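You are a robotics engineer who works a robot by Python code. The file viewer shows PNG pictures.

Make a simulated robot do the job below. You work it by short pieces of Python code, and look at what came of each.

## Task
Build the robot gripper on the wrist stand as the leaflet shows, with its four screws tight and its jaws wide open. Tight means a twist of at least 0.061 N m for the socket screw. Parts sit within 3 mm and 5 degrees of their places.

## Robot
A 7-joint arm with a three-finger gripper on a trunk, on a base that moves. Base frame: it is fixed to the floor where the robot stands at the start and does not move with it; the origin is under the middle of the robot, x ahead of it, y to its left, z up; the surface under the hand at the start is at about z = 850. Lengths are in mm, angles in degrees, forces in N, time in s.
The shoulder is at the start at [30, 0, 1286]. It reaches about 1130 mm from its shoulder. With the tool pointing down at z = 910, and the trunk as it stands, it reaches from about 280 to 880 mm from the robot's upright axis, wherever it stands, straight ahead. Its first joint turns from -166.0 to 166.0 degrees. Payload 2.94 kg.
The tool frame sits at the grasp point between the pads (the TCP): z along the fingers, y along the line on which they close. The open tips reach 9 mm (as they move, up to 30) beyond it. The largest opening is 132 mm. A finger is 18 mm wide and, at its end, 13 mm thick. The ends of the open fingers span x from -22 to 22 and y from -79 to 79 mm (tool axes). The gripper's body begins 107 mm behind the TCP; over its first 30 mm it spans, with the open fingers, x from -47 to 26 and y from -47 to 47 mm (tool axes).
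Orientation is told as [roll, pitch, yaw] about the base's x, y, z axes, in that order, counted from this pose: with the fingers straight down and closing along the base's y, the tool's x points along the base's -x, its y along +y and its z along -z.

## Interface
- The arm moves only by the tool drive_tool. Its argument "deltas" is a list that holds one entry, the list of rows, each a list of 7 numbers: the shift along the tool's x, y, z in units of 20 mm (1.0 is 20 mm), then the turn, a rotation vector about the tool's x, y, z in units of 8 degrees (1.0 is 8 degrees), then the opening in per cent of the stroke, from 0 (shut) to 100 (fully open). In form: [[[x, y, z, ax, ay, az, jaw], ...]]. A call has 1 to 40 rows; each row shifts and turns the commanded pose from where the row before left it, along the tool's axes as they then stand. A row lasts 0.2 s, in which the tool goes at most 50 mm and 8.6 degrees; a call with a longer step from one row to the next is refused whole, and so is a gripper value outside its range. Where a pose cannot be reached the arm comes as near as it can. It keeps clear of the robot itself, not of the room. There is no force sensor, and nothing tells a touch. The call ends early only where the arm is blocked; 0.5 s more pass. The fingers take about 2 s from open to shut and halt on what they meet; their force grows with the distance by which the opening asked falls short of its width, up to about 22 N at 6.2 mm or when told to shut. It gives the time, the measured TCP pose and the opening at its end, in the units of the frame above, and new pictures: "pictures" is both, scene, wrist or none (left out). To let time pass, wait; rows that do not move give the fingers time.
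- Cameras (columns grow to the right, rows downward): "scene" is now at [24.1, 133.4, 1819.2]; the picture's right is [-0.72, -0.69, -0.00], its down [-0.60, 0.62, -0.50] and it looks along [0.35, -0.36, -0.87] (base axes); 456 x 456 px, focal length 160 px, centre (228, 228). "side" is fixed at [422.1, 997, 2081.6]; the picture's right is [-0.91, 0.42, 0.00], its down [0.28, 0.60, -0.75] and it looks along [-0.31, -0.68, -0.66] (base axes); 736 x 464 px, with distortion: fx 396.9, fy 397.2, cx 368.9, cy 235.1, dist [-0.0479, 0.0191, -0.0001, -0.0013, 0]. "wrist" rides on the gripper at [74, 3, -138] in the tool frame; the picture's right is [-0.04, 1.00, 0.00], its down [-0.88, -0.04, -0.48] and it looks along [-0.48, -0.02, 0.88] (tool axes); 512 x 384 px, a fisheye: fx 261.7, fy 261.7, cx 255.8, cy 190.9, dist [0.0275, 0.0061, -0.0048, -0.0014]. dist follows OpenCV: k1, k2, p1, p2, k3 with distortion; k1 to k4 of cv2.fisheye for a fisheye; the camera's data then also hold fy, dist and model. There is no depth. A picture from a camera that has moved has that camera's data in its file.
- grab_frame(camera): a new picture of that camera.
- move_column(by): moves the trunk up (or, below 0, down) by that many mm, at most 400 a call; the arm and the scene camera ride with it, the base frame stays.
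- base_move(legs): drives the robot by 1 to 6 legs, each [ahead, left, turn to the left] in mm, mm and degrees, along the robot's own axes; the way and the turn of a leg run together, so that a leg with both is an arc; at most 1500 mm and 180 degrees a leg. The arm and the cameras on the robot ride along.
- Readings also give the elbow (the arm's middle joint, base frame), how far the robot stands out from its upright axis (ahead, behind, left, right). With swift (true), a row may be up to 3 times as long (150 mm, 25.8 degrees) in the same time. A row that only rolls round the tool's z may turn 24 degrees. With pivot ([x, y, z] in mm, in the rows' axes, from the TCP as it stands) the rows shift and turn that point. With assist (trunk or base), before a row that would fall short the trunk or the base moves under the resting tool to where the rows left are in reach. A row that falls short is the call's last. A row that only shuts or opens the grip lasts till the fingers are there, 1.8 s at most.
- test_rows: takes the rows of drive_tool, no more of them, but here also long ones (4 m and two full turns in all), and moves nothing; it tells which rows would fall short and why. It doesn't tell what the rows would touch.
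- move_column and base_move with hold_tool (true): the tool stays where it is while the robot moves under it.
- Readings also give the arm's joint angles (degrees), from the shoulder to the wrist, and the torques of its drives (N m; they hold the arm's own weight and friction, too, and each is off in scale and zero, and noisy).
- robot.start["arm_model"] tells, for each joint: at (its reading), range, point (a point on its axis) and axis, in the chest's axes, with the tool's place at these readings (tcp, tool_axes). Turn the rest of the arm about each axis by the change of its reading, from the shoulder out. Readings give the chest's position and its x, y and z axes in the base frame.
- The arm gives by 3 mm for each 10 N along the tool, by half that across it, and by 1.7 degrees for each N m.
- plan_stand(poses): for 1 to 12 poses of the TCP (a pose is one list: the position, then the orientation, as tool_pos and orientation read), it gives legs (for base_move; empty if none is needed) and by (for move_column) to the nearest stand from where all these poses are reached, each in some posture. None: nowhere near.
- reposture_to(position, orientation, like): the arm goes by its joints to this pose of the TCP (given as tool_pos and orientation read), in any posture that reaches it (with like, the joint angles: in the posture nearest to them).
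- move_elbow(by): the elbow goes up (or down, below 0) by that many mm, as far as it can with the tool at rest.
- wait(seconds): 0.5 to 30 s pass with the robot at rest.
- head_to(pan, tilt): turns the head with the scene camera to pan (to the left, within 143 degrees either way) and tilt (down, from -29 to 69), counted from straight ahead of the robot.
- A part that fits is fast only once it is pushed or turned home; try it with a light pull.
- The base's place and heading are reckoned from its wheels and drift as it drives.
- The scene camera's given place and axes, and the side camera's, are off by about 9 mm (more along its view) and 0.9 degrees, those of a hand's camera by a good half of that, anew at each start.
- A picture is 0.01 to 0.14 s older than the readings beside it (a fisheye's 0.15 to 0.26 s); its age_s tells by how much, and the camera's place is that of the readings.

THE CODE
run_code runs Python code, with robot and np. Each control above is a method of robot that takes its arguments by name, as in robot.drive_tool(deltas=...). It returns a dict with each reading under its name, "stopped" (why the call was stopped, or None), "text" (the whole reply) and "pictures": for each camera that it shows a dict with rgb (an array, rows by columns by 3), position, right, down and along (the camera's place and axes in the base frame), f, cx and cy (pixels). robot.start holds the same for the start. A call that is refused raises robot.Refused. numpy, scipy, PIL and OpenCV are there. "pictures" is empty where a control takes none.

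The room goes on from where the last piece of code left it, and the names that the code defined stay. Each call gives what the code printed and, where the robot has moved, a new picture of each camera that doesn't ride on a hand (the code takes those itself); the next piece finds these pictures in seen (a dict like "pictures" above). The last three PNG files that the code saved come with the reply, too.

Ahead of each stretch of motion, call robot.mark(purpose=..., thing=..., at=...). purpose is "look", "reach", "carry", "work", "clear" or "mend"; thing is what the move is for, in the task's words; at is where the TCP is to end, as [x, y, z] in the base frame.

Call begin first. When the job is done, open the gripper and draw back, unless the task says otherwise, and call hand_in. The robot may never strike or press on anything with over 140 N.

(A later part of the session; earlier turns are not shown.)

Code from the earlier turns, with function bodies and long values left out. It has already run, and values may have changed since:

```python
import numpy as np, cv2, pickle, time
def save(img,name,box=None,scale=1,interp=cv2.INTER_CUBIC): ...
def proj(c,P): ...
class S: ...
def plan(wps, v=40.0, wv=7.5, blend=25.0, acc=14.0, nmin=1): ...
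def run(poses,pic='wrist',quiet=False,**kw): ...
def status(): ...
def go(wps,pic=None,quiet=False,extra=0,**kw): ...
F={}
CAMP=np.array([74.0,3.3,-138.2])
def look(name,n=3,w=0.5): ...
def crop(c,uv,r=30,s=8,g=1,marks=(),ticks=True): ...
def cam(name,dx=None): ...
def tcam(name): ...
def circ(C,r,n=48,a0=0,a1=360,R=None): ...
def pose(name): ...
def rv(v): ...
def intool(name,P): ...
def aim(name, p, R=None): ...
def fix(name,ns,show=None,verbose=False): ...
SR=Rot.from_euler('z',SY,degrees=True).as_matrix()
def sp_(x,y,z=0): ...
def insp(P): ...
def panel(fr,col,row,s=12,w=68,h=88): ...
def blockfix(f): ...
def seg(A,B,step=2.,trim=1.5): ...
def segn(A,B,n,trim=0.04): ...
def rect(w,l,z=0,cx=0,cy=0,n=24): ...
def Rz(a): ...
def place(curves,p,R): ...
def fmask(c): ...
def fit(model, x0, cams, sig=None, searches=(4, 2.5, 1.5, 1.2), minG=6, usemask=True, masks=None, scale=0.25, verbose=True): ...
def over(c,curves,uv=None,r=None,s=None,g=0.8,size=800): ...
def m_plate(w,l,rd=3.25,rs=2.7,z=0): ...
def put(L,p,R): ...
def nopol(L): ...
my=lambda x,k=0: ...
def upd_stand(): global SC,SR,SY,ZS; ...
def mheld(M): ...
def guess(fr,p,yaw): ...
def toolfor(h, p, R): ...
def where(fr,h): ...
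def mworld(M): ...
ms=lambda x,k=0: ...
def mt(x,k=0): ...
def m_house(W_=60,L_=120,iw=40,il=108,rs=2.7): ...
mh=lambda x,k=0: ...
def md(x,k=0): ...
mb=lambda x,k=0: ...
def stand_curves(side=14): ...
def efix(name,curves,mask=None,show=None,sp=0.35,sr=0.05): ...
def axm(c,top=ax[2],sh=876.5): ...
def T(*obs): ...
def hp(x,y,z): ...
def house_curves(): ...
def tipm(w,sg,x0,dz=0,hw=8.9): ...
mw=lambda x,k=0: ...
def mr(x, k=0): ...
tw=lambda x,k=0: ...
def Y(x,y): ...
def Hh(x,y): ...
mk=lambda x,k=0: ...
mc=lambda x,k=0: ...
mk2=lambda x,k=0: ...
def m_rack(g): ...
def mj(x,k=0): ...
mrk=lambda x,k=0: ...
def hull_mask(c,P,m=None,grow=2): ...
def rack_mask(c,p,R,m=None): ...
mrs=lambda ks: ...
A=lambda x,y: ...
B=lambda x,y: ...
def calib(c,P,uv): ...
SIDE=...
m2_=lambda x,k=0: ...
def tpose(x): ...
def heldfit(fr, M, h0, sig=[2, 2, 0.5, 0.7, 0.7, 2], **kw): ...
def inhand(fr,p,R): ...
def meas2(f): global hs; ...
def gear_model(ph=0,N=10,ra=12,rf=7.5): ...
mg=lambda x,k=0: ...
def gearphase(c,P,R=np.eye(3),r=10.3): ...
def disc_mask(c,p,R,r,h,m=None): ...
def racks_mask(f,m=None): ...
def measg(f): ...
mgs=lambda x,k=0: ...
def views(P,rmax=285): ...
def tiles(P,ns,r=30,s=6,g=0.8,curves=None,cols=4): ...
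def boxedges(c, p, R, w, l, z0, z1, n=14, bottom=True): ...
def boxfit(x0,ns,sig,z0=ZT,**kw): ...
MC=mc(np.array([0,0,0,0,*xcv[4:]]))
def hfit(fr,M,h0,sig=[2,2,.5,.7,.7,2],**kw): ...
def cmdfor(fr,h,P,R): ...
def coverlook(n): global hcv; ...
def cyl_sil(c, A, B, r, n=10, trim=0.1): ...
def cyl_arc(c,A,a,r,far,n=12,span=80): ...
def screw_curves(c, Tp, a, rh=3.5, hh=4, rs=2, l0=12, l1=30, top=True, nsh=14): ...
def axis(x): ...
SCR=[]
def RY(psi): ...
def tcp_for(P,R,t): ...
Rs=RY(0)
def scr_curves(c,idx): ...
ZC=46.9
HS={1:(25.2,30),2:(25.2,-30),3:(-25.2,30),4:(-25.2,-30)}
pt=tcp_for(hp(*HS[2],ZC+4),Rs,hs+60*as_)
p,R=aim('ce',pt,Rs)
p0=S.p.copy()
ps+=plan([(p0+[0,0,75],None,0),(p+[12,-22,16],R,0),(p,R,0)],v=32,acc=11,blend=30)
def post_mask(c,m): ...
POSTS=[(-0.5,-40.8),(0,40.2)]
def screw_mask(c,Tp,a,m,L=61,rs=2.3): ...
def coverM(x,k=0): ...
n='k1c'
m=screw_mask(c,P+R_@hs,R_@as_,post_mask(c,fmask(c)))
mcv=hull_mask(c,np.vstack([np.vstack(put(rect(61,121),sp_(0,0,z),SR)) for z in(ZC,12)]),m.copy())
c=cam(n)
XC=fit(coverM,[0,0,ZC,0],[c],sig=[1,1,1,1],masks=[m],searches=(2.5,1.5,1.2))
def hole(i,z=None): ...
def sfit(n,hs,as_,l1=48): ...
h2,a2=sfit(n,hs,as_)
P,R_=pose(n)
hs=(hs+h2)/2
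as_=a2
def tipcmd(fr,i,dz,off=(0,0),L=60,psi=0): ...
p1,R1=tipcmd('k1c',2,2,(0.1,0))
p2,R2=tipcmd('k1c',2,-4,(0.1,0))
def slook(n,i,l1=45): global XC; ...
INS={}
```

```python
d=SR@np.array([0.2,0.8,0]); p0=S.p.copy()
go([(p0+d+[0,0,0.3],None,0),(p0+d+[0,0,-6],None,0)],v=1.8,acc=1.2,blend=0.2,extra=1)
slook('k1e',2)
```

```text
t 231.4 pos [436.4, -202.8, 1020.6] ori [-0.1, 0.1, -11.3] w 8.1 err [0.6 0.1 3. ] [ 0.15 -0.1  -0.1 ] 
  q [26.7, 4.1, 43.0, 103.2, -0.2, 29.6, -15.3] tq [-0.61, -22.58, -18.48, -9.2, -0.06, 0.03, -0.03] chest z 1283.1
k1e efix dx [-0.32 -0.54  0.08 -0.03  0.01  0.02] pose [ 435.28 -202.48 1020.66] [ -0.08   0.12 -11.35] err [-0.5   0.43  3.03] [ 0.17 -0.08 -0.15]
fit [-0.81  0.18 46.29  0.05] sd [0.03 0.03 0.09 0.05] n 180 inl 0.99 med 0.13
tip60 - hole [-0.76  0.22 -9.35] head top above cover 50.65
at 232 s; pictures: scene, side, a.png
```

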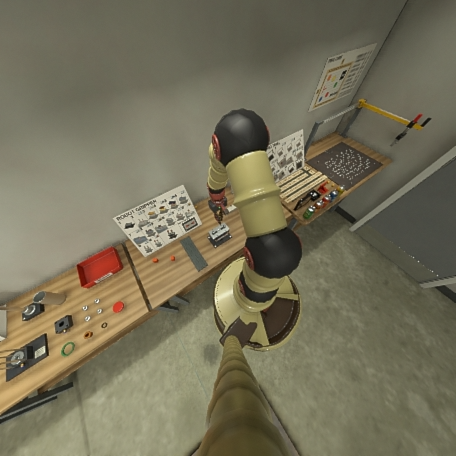

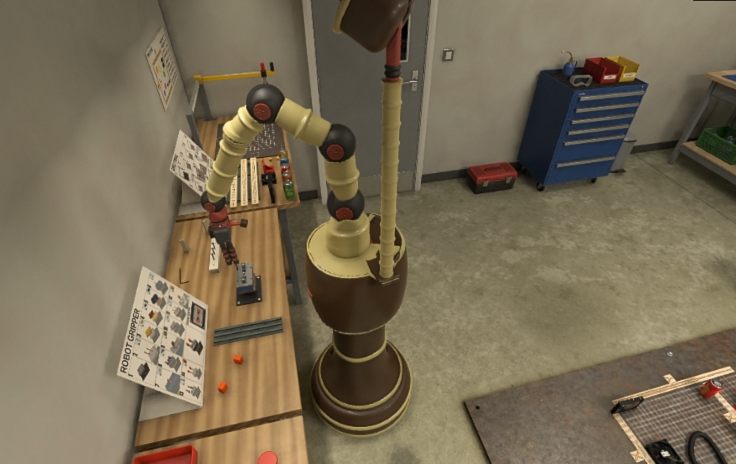

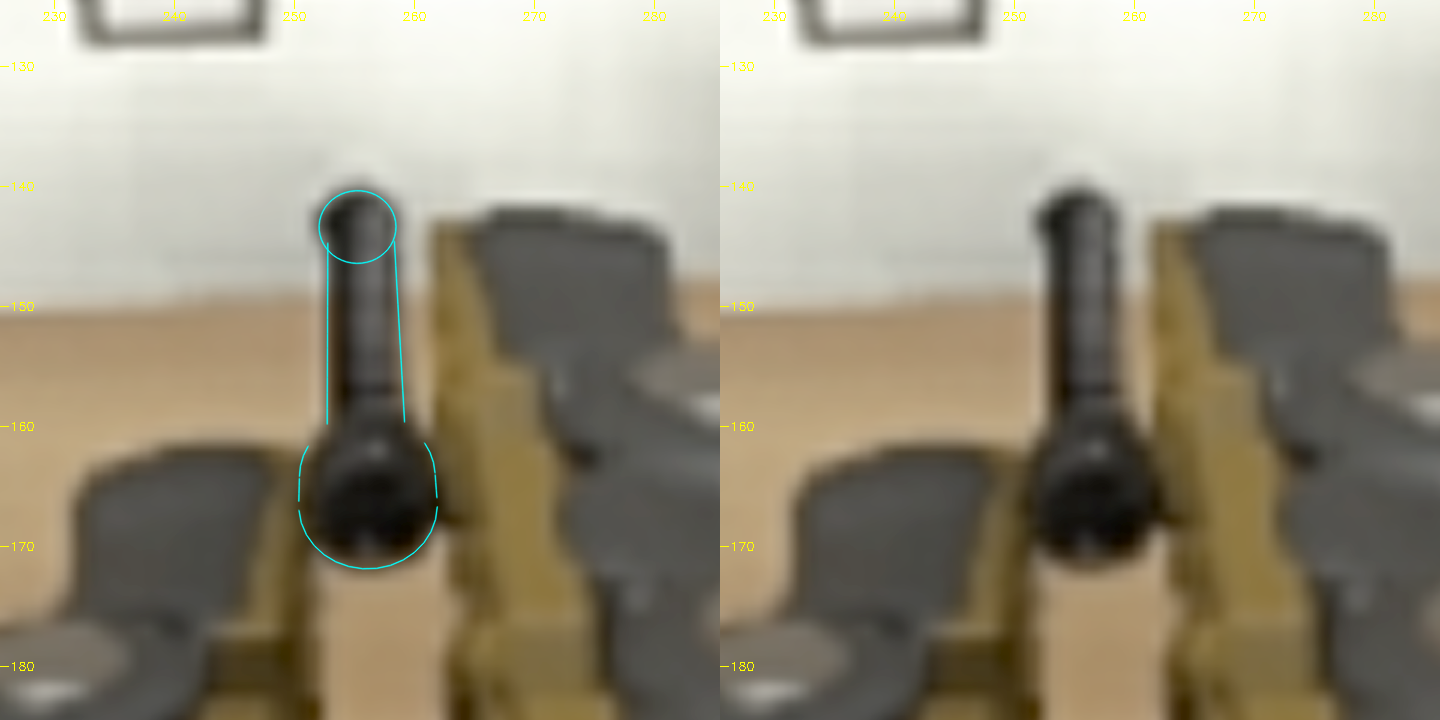

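```python
d=SR@np.array([1.1,-0.25,0]); p0=S.p.copy()
go([(p0+d*0.7+[0,0,-10],None,0),(p0+d+[0,0,-37.5],None,0)],v=5,acc=2.5,blend=3,extra=1)
slook('k1f',2,l1=13)
```

```text
t 234.2 pos [439.8, -204.8, 994.3] ori [-0.2, 0.1, -11.3] w 3.5 err [ 3.  -1.4 14.2] [ 0.05 -0.08 -0.1 ] 
  q [26.6, 7.5, 44.2, 101.1, -0.3, 27.2, -15.0] tq [0.9, -9.68, -8.03, -1.7, -0.5, -0.17, -0.02] chest z 1284.1
k1f efix dx [ 0.37 -0.5   0.13 -0.02  0.02  0.01] pose [ 438.85 -204.78  982.83] [ -0.06   0.1  -11.34] err [ 2.04 -1.4   2.7 ] [ 0.18 -0.1  -0.14]
fit [-1.93  0.67 46.46 -0.76] sd [0.04 0.04 0.13 0.06] n 72 inl 0.79 med 0.21
tip60 - hole [  4.77  -1.43 -47.35] head top above cover 12.65
at 235 s; pictures: scene, side, a.png
```

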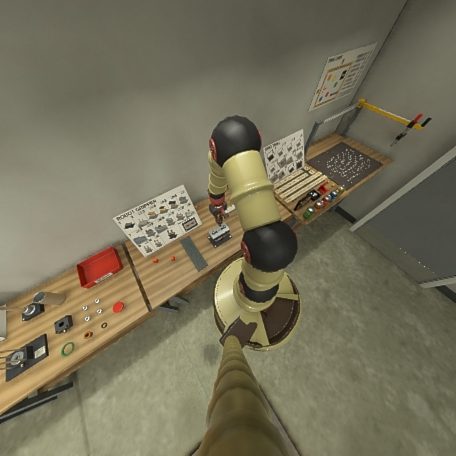

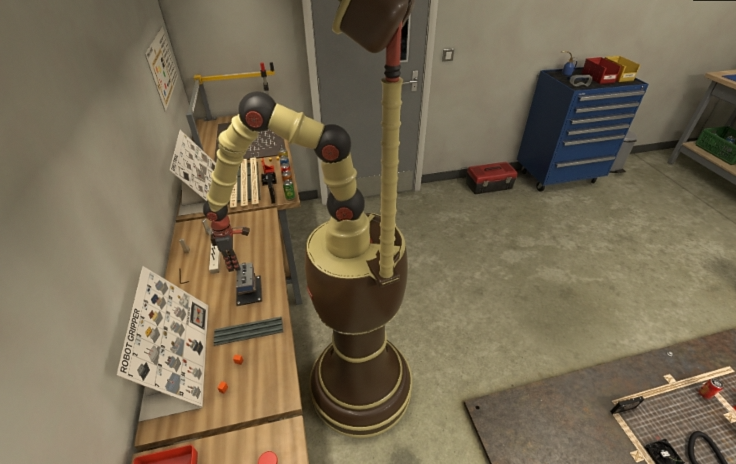

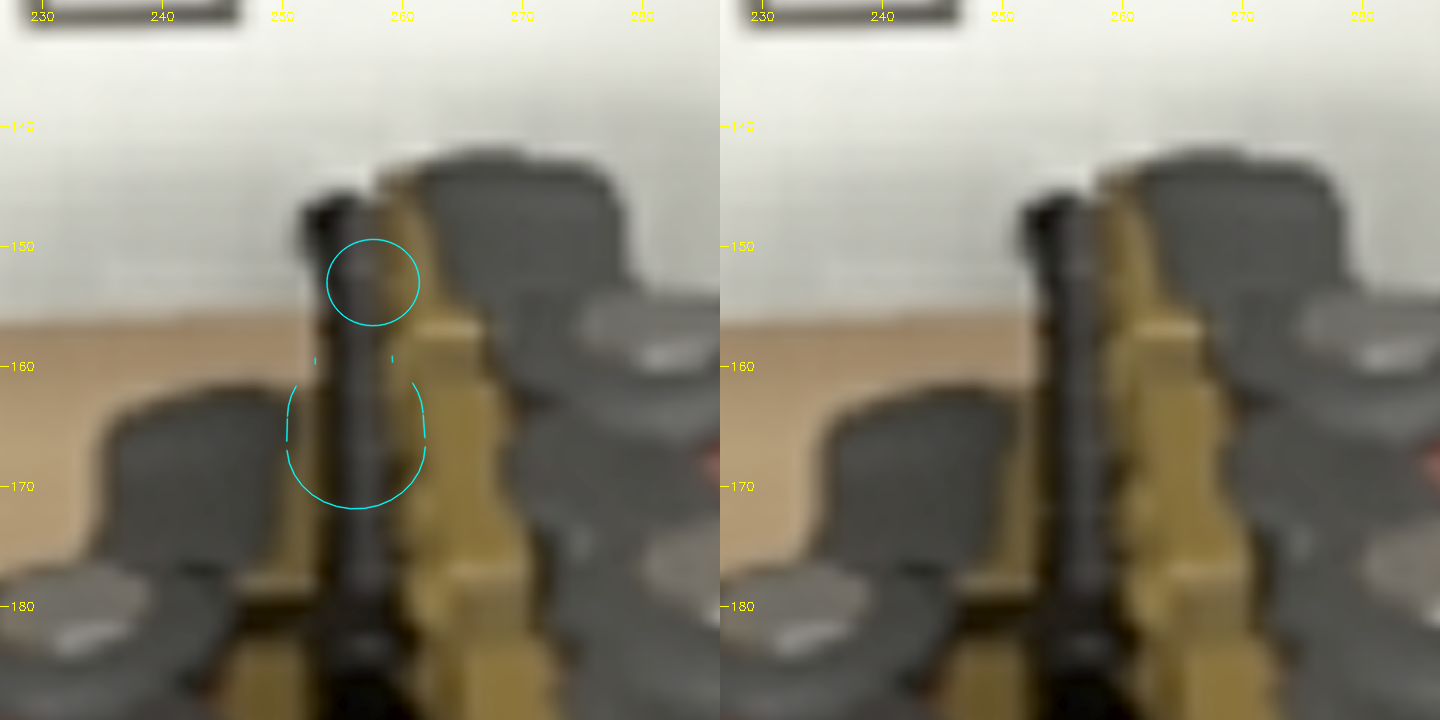

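```python
status(); c=cam('k1f'); print(F['k1f']['tp'],F['k1f']['position']-F['k1f']['tR']@CAMP)
look('k1g'); status()
c=cam('k1g'); save(crop(c,(280,150),110,5,0.7),'a.png'); save(crop(c,(256,175),40,12,0.5),'b.png')
```

```text
t 234.7 pos [438.6, -204.7, 983.1] ori [-0.1, 0.1, -11.3] w 3.5 err [ 1.8 -1.3  3. ] [ 0.15 -0.1  -0.1 ] 
  q [26.7, 7.9, 45.1, 101.3, -0.1, 25.5, -15.3] tq [0.68, -22.86, -18.63, -7.69, -0.03, 0.2, 0.05] chest z 1283.8
[ 438.6 -204.7  983.1] [ 438.33 -203.93  982.28]
t 235.2 pos [437.1, -204.5, 983.8] ori [-0.1, -0.2, -11.4] w 3.5 err [ 0.3 -1.1  3.7] [ 0.09 -0.39 -0.2 ] 
  q [26.8, 7.7, 45.1, 101.5, -0.1, 25.2, -15.4] tq [0.02, -22.04, -17.47, -6.91, -0.14, 0.84, 0.11] chest z 1283.5
at 235 s; pictures: scene, side, a.png, b.png
```

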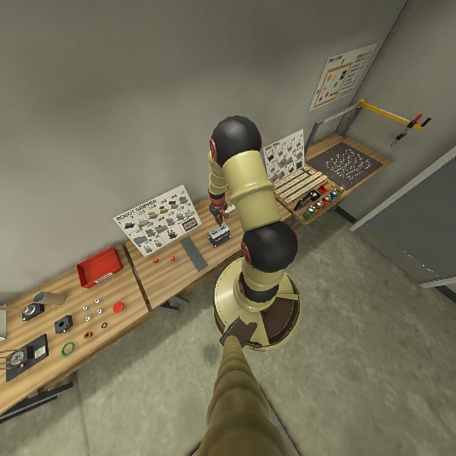

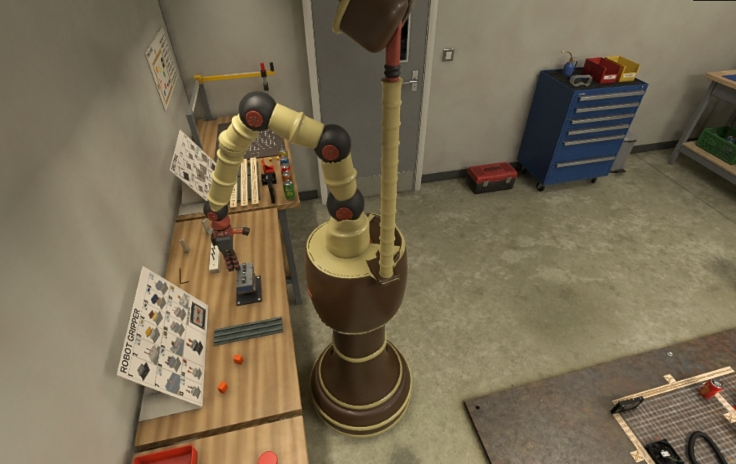

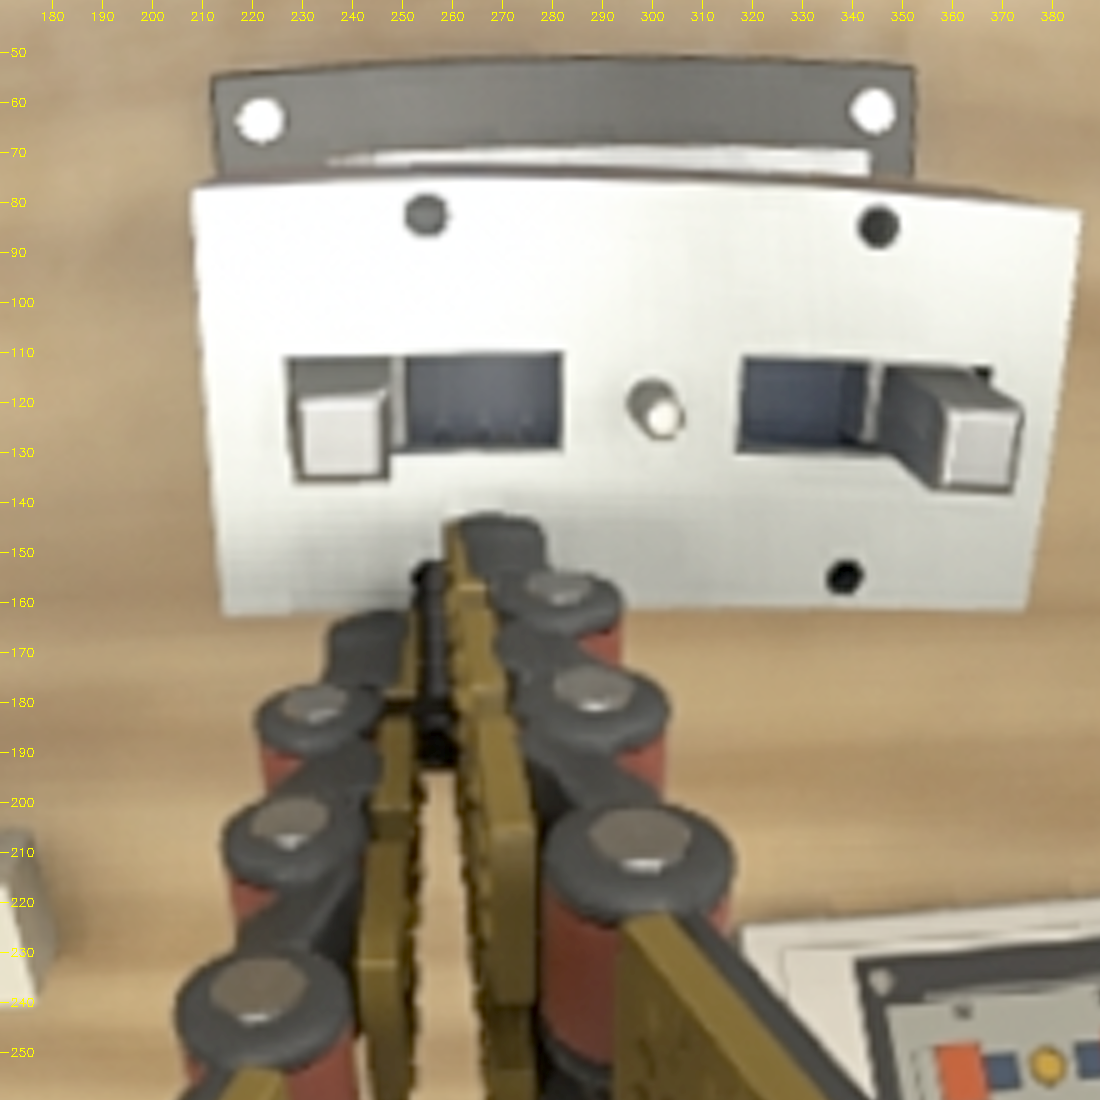

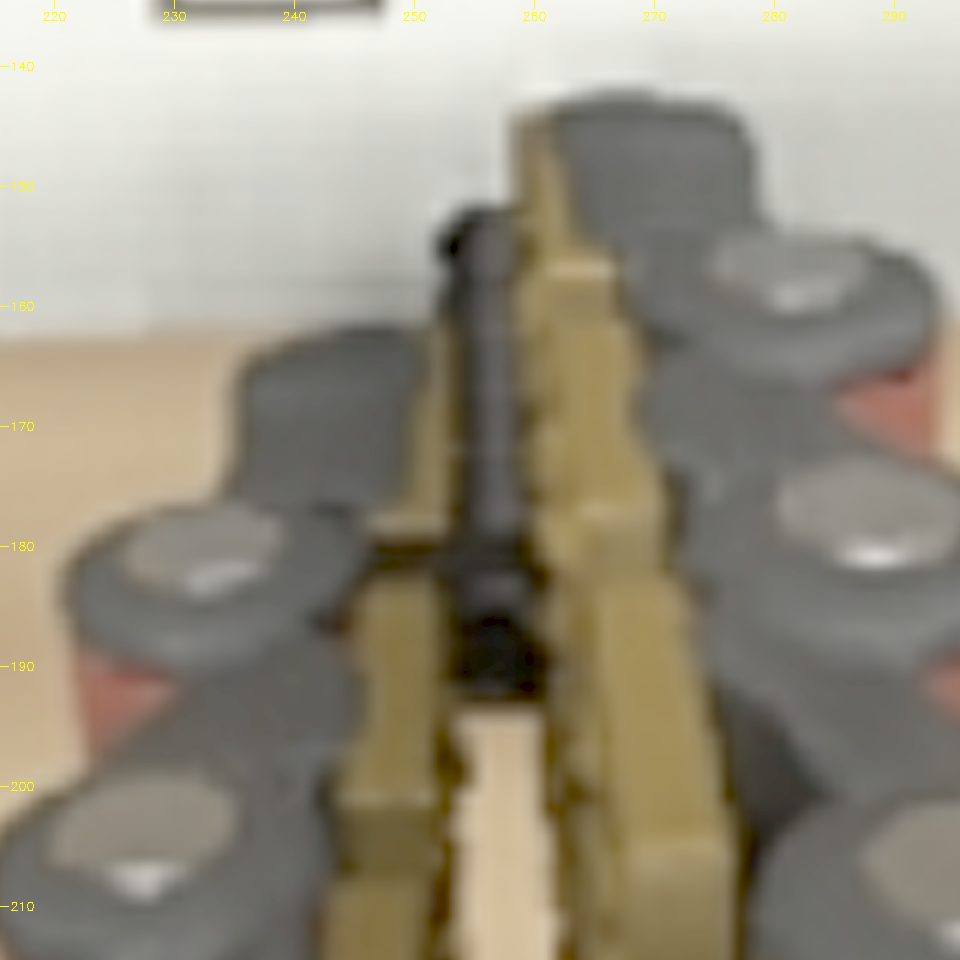

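```python
n='k1g'; c=cam(n); P,R_=pose(n)
m=screw_mask(c,P+R_@hs,R_@as_,post_mask(c,fmask(c)))
mcv=hull_mask(c,np.vstack([np.vstack(put(rect(64,124),sp_(0,0,z),SR)) for z in(ZC,12)]),m.copy())
efix(n,stand_curves(),mcv); c=cam(n)
def coverM6(x,k=0): return put(MC,sp_(x[0],x[1],x[2]),SR@Rz(x[3])@rv([x[4],x[5],0]))
x6=fit(coverM6,[-1,0,46.6,-2,0,0],[c],sig=[3,3,2,3,3,3],masks=[m],searches=(6,4,2.5,1.5,1.2))
save(over(c,coverM6(x6)+stand_curves(),size=1000),'a.png')
tc=tcam(n)
for z in (-2,0,2,4): print(z,proj(tc,[6.5,-0.3,z]),proj(tc,[6.5-3.6,-0.3,z]))
save(crop(seen['side'],proj(SIDE,sp_(0,0,50)),30,14,0.8),'b.png')
```

```text
k1g efix dx [-0.12 -0.16 -0.18 -0.02 -0.01  0.03] pose [ 437.02 -204.25  983.55] [ -0.09  -0.2  -11.41] err [ 0.21 -0.87  3.41] [ 0.1  -0.39 -0.21]
fit [-1.49  0.03 47.   -1.9  -0.01 -0.22] sd [0.03 0.03 0.1  0.04 0.13 0.18] n 180 inl 0.96 med 0.13
-2 [256.75 183.89] [257.03 189.3 ]
0 [256.71 182.33] [256.99 187.69]
2 [256.67 180.8 ] [256.95 186.12]
4 [256.63 179.31] [256.91 184.58]
at 235 s; pictures: a.png, b.png
```

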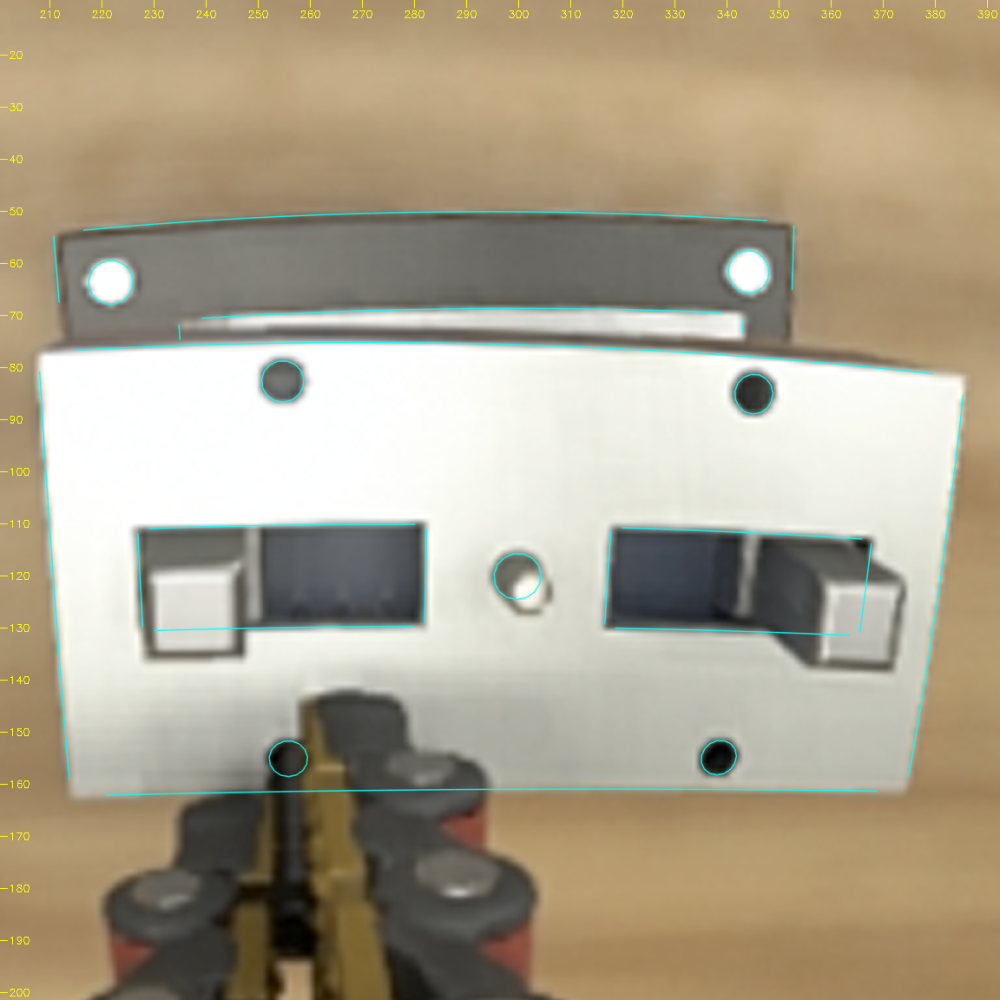

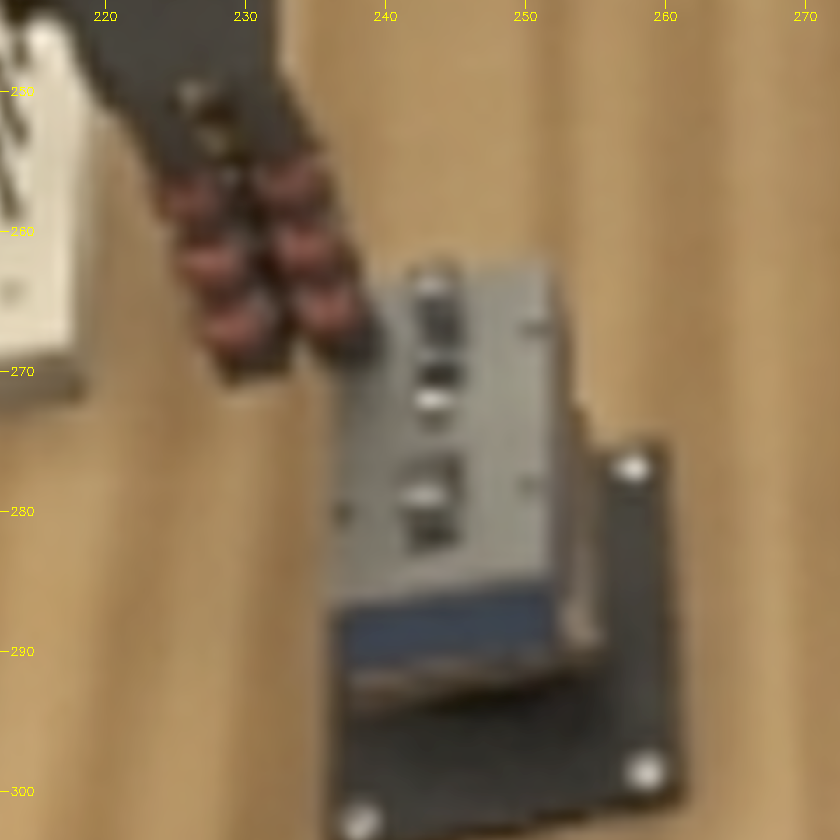

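```python
c=cam('k1g'); print('cam in stand',insp(c['position']))
Hh=lambda z,dx=0,yaw=0:put(rect(60,120,0,n=30),hp(dx,0,z),SR@Rz(yaw))
def band(c,box,s,g,curves=()):
    x0,y0,x1,y1=box; r=(x1-x0)//2; im=crop(c,((x0+x1)/2,y0+r),r,s,g,[proj(c,q) for q in curves]); return im[:(y1-y0)*s]
save(np.vstack([band(c,(200,60,300,90),15,0.7),band(c,(200,60,300,90),15,0.7,Hh(11.3)+Hh(41.35)),band(c,(295,60,395,90),15,0.7),band(c,(295,60,395,90),15,0.7,Hh(11.3)+Hh(41.35))]),'a.png')
c=cam('k1e'); save(np.vstack([band(c,(205,50,305,85),15,0.7),band(c,(285,50,385,85),15,0.7)]),'b.png')
c=cam('k1f'); save(crop(c,(290,120),90,6,0.7),'c.png')
```

```text
cam in stand [-44.69 -28.95 219.13]
at 235 s; pictures: a.png, b.png, c.png
```

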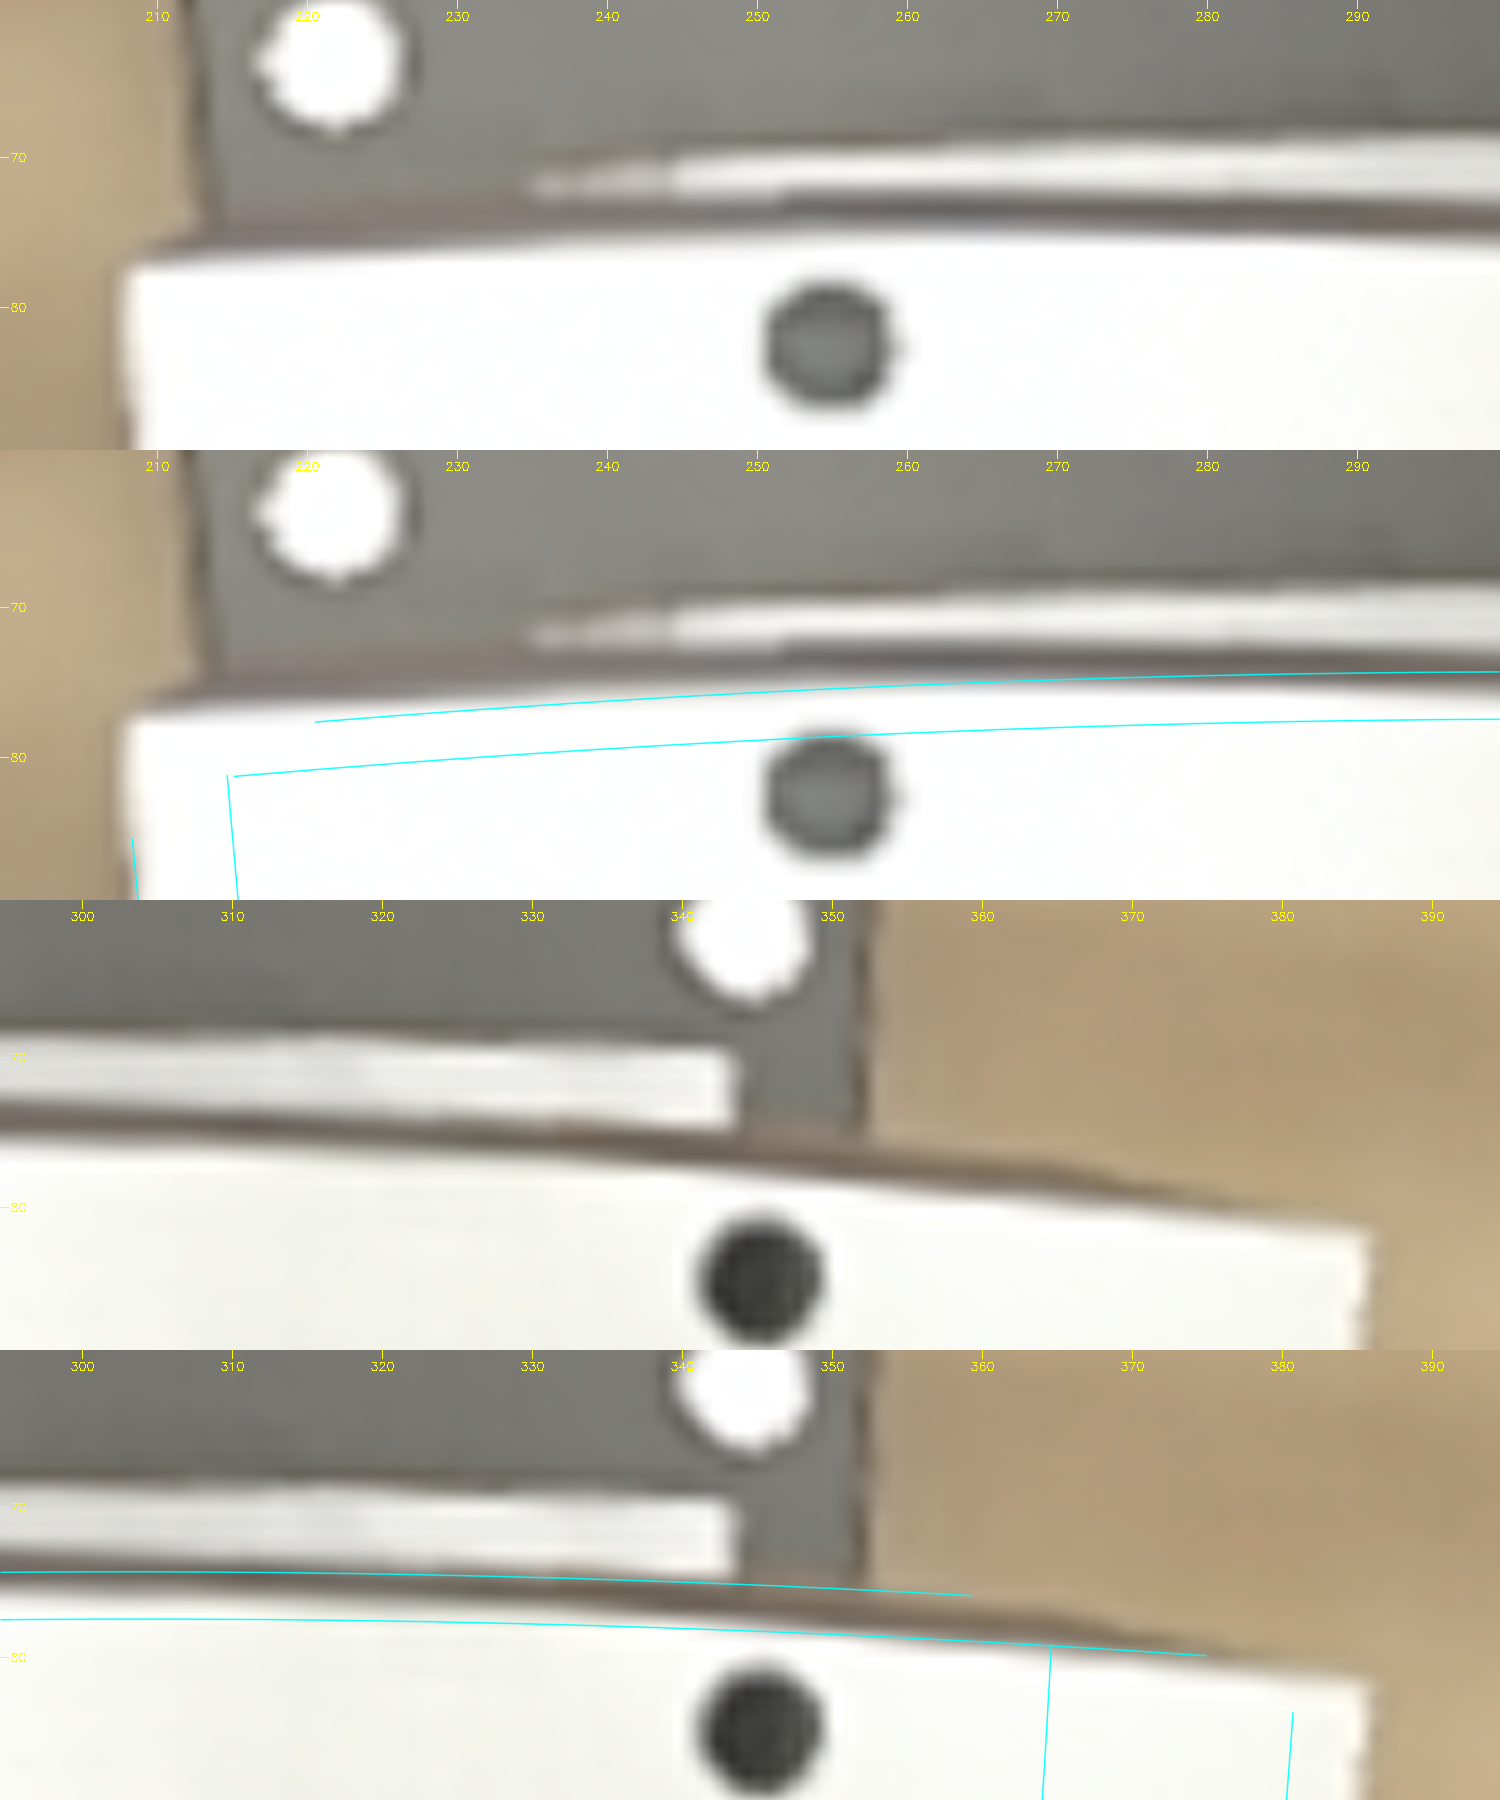

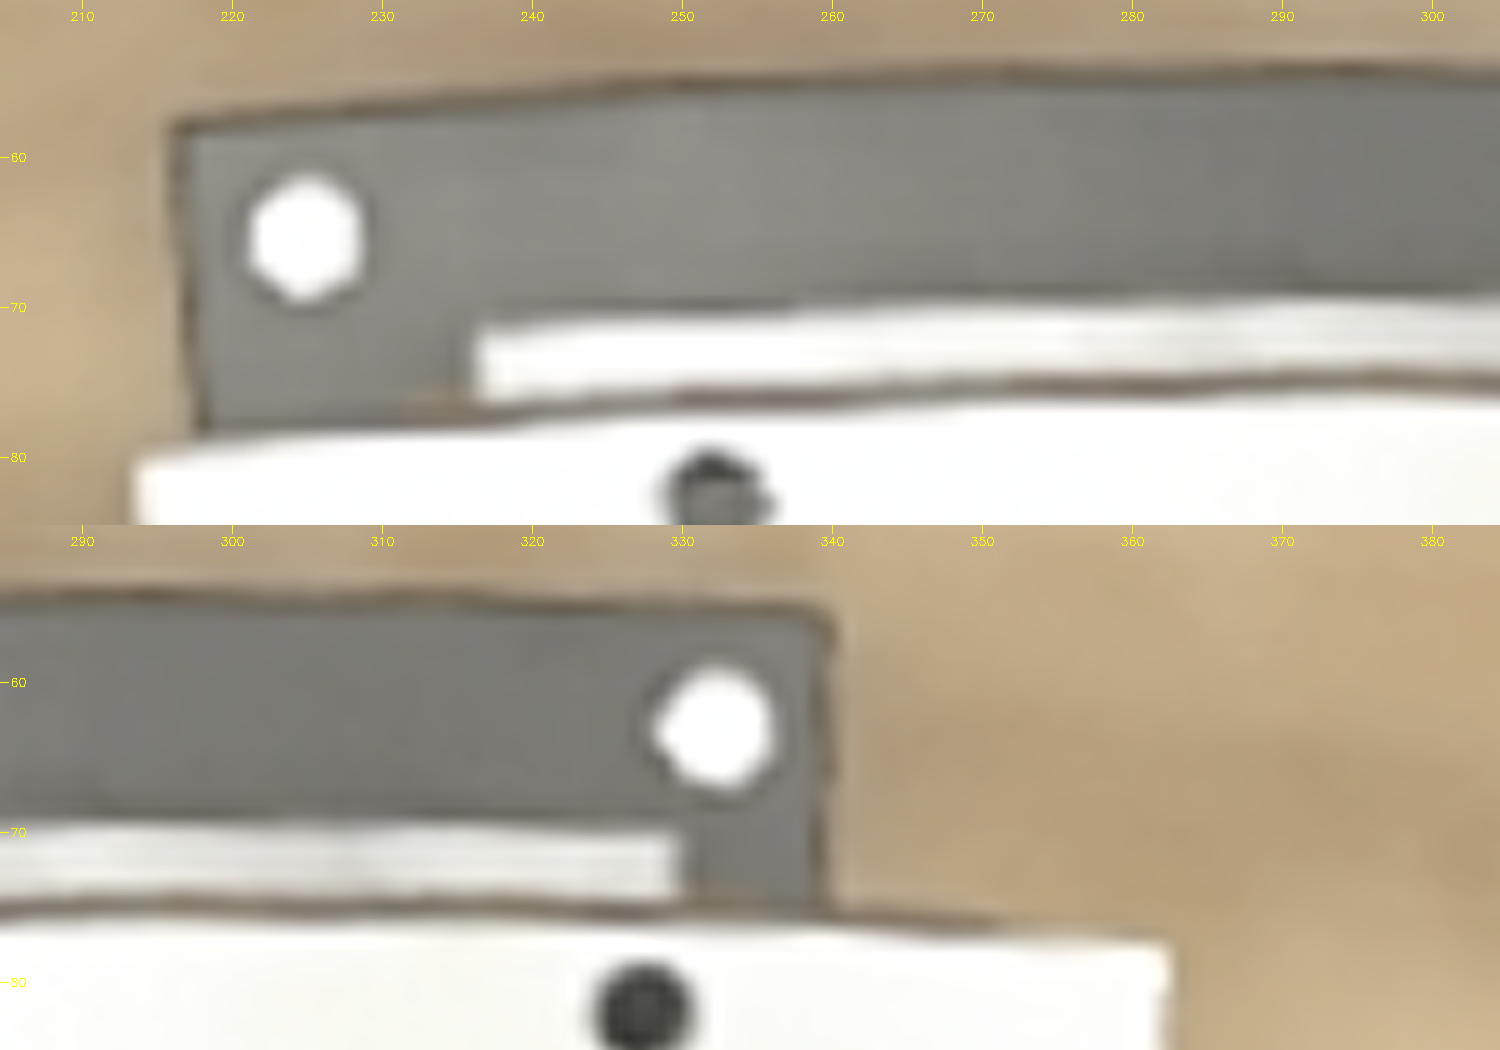

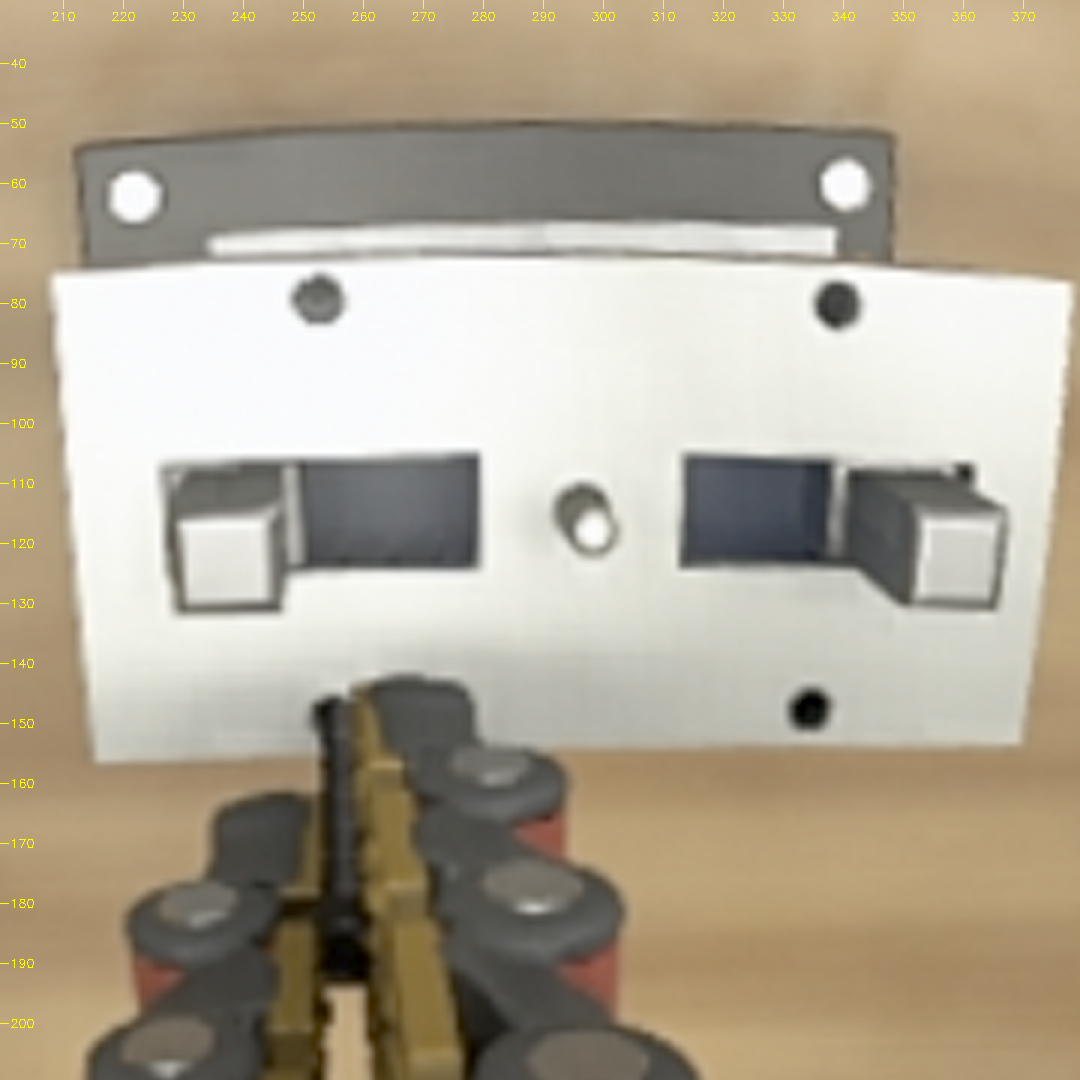

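```python
robot.mark(purpose='mend',thing='socket screw',at=[440,-204,983])
go([(S.p+SR@np.array([3.0,0.8,0]),None,0)],v=1.2,acc=1.2,extra=1)
def clook(n,x0=None,show=True,extra_mask=None,sig=(2,2,.4,2)):
    global XC
    look(n); c=cam(n); P,R_=pose(n)
    m=post_mask(c,fmask(c))
    if extra_mask: m=extra_mask(c,m)
    for j in INS: m=hull_mask(c,np.vstack([circ(hole(j,z),4.5,12) for z in(ZC,ZC+INS[j])]),m)
    mcv=hull_mask(c,np.vstack([np.vstack(put(rect(64,124),sp_(0,0,z),SR)) for z in(ZC,12)]),m.copy())
    efix(n,stand_curves(),mcv); c=cam(n)
    XC=fit(coverM,[*XC[:2],46.6,XC[3]] if x0 is None else x0,[c],sig=sig,masks=[m],searches=(4,2.5,1.5,1.2))
    if show: save(over(c,coverM(XC)+stand_curves()+Hh(11.3)[:1]+Hh(11.3)[3:],size=1100),'a.png')
    print('holes',{i:np.round(insp(hole(i))[:2]-HS[i],2).tolist() for i in HS})
INS={2:40}
clook('k1h',[-0.4,0,46.6,0])
```

```text
t 236.1 pos [439.1, -203.5, 982.8] ori [-0.1, 0.3, -11.3] w 3.5 err [-0.8 -0.3  2.7] [ 0.19  0.1  -0.1 ] 
  q [26.4, 8.2, 44.9, 100.9, -0.5, 26.0, -14.6] tq [-0.54, -22.53, -19.64, -8.52, 0.25, -0.32, 0.04] chest z 1284.0
k1h efix dx [ 0.4   0.08 -0.06 -0.   -0.03 -0.01] pose [ 439.69 -203.02  983.03] [ -0.12   0.3  -11.32] err [-0.22  0.17  2.9 ] [ 0.17  0.1  -0.12]
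fit [-0.56  0.52 46.51 -0.33] sd [0.03 0.03 0.08 0.04] n 176 inl 0.96 med 0.12
holes {1: [-0.39, 0.37], 2: [-0.74, 0.37], 3: [-0.39, 0.66], 4: [-0.74, 0.66]}
at 237 s; pictures: scene, side, a.png
```

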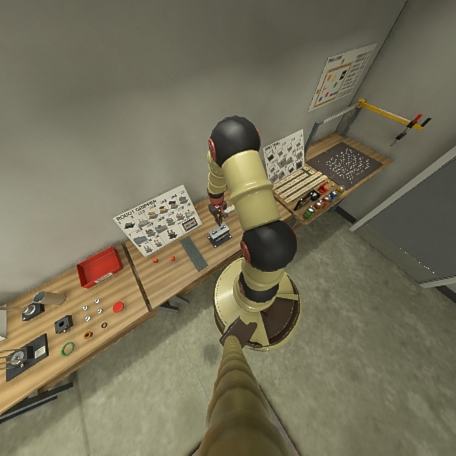

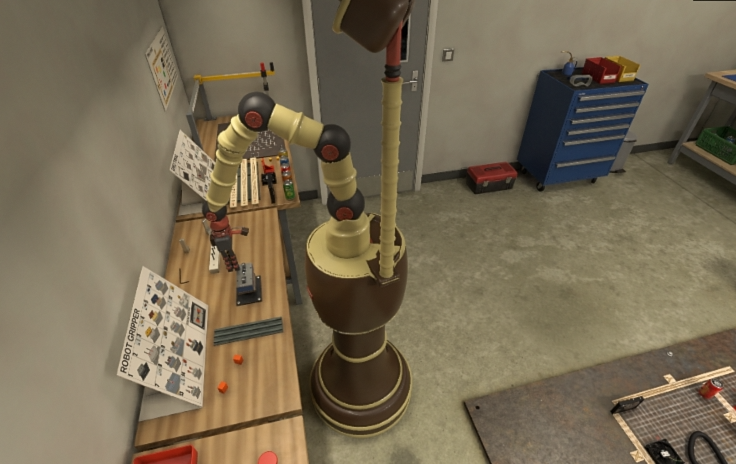

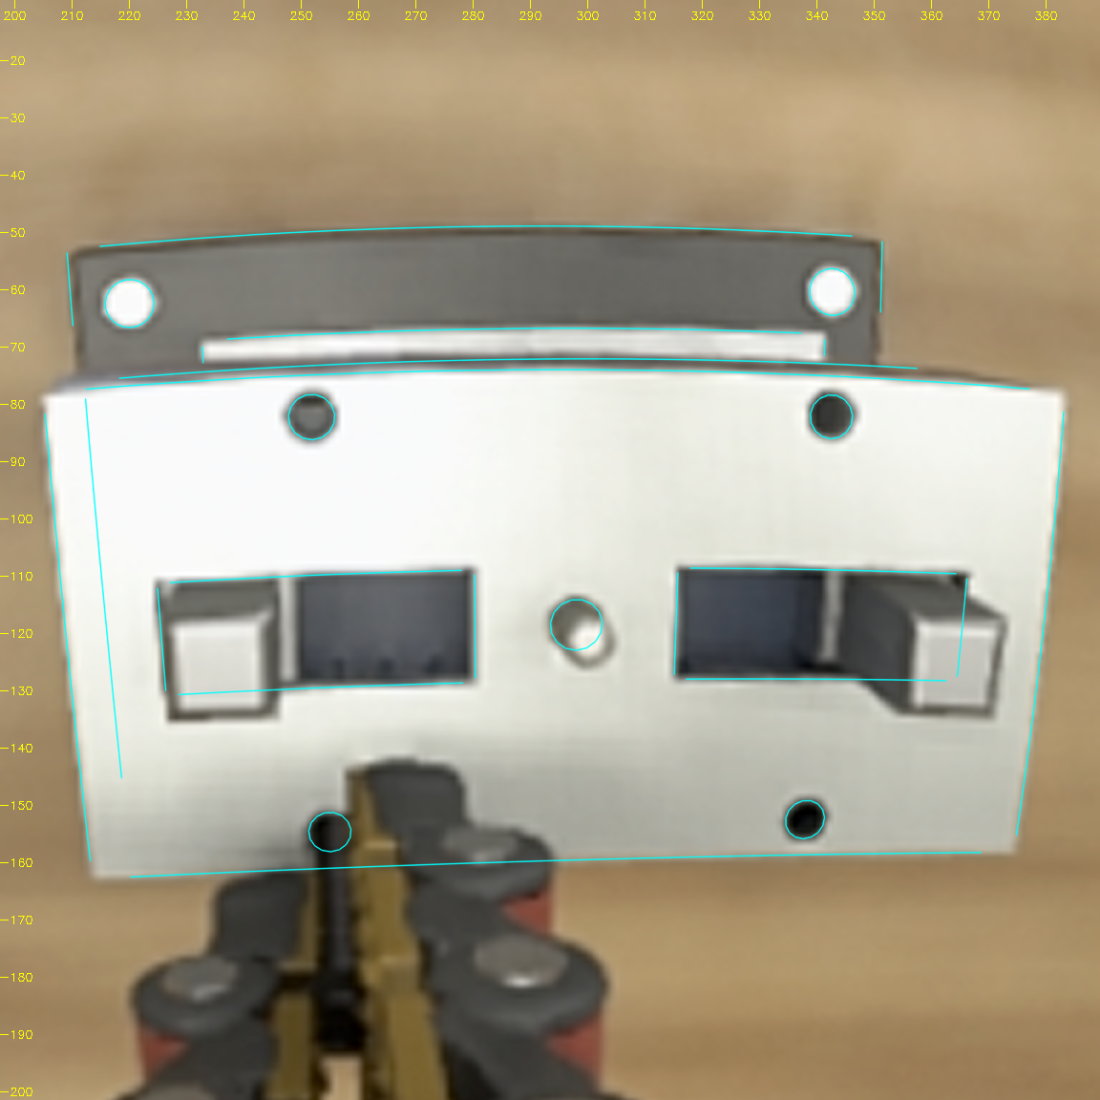

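```python
go([(S.p+SR@np.array([1.1,-0.25,0]),None,0)],v=0.8,acc=0.8,extra=1)
clook('k1i')
```

```text
t 237.3 pos [439.7, -203.9, 982.9] ori [0.0, 0.3, -11.3] w 3.5 err [-1.2 -0.2  2.8] [ 0.29  0.08 -0.1 ] 
  q [26.5, 8.3, 44.8, 100.8, -0.2, 26.1, -15.0] tq [1.02, -23.67, -20.16, -9.69, -0.03, -0.73, -0.16] chest z 1284.0
k1i efix dx [ 0.16 -0.16  0.05 -0.01 -0.01  0.01] pose [ 440.27 -203.33  983.17] [ -0.02   0.27 -11.38] err [-0.67  0.32  3.04] [ 0.26  0.05 -0.18]
fit [-0.23  0.41 46.35  0.17] sd [0.03 0.03 0.07 0.04] n 176 inl 0.94 med 0.12
holes {1: [-0.32, 0.49], 2: [-0.14, 0.49], 3: [-0.32, 0.34], 4: [-0.14, 0.34]}
at 238 s; pictures: scene, side, a.png
```

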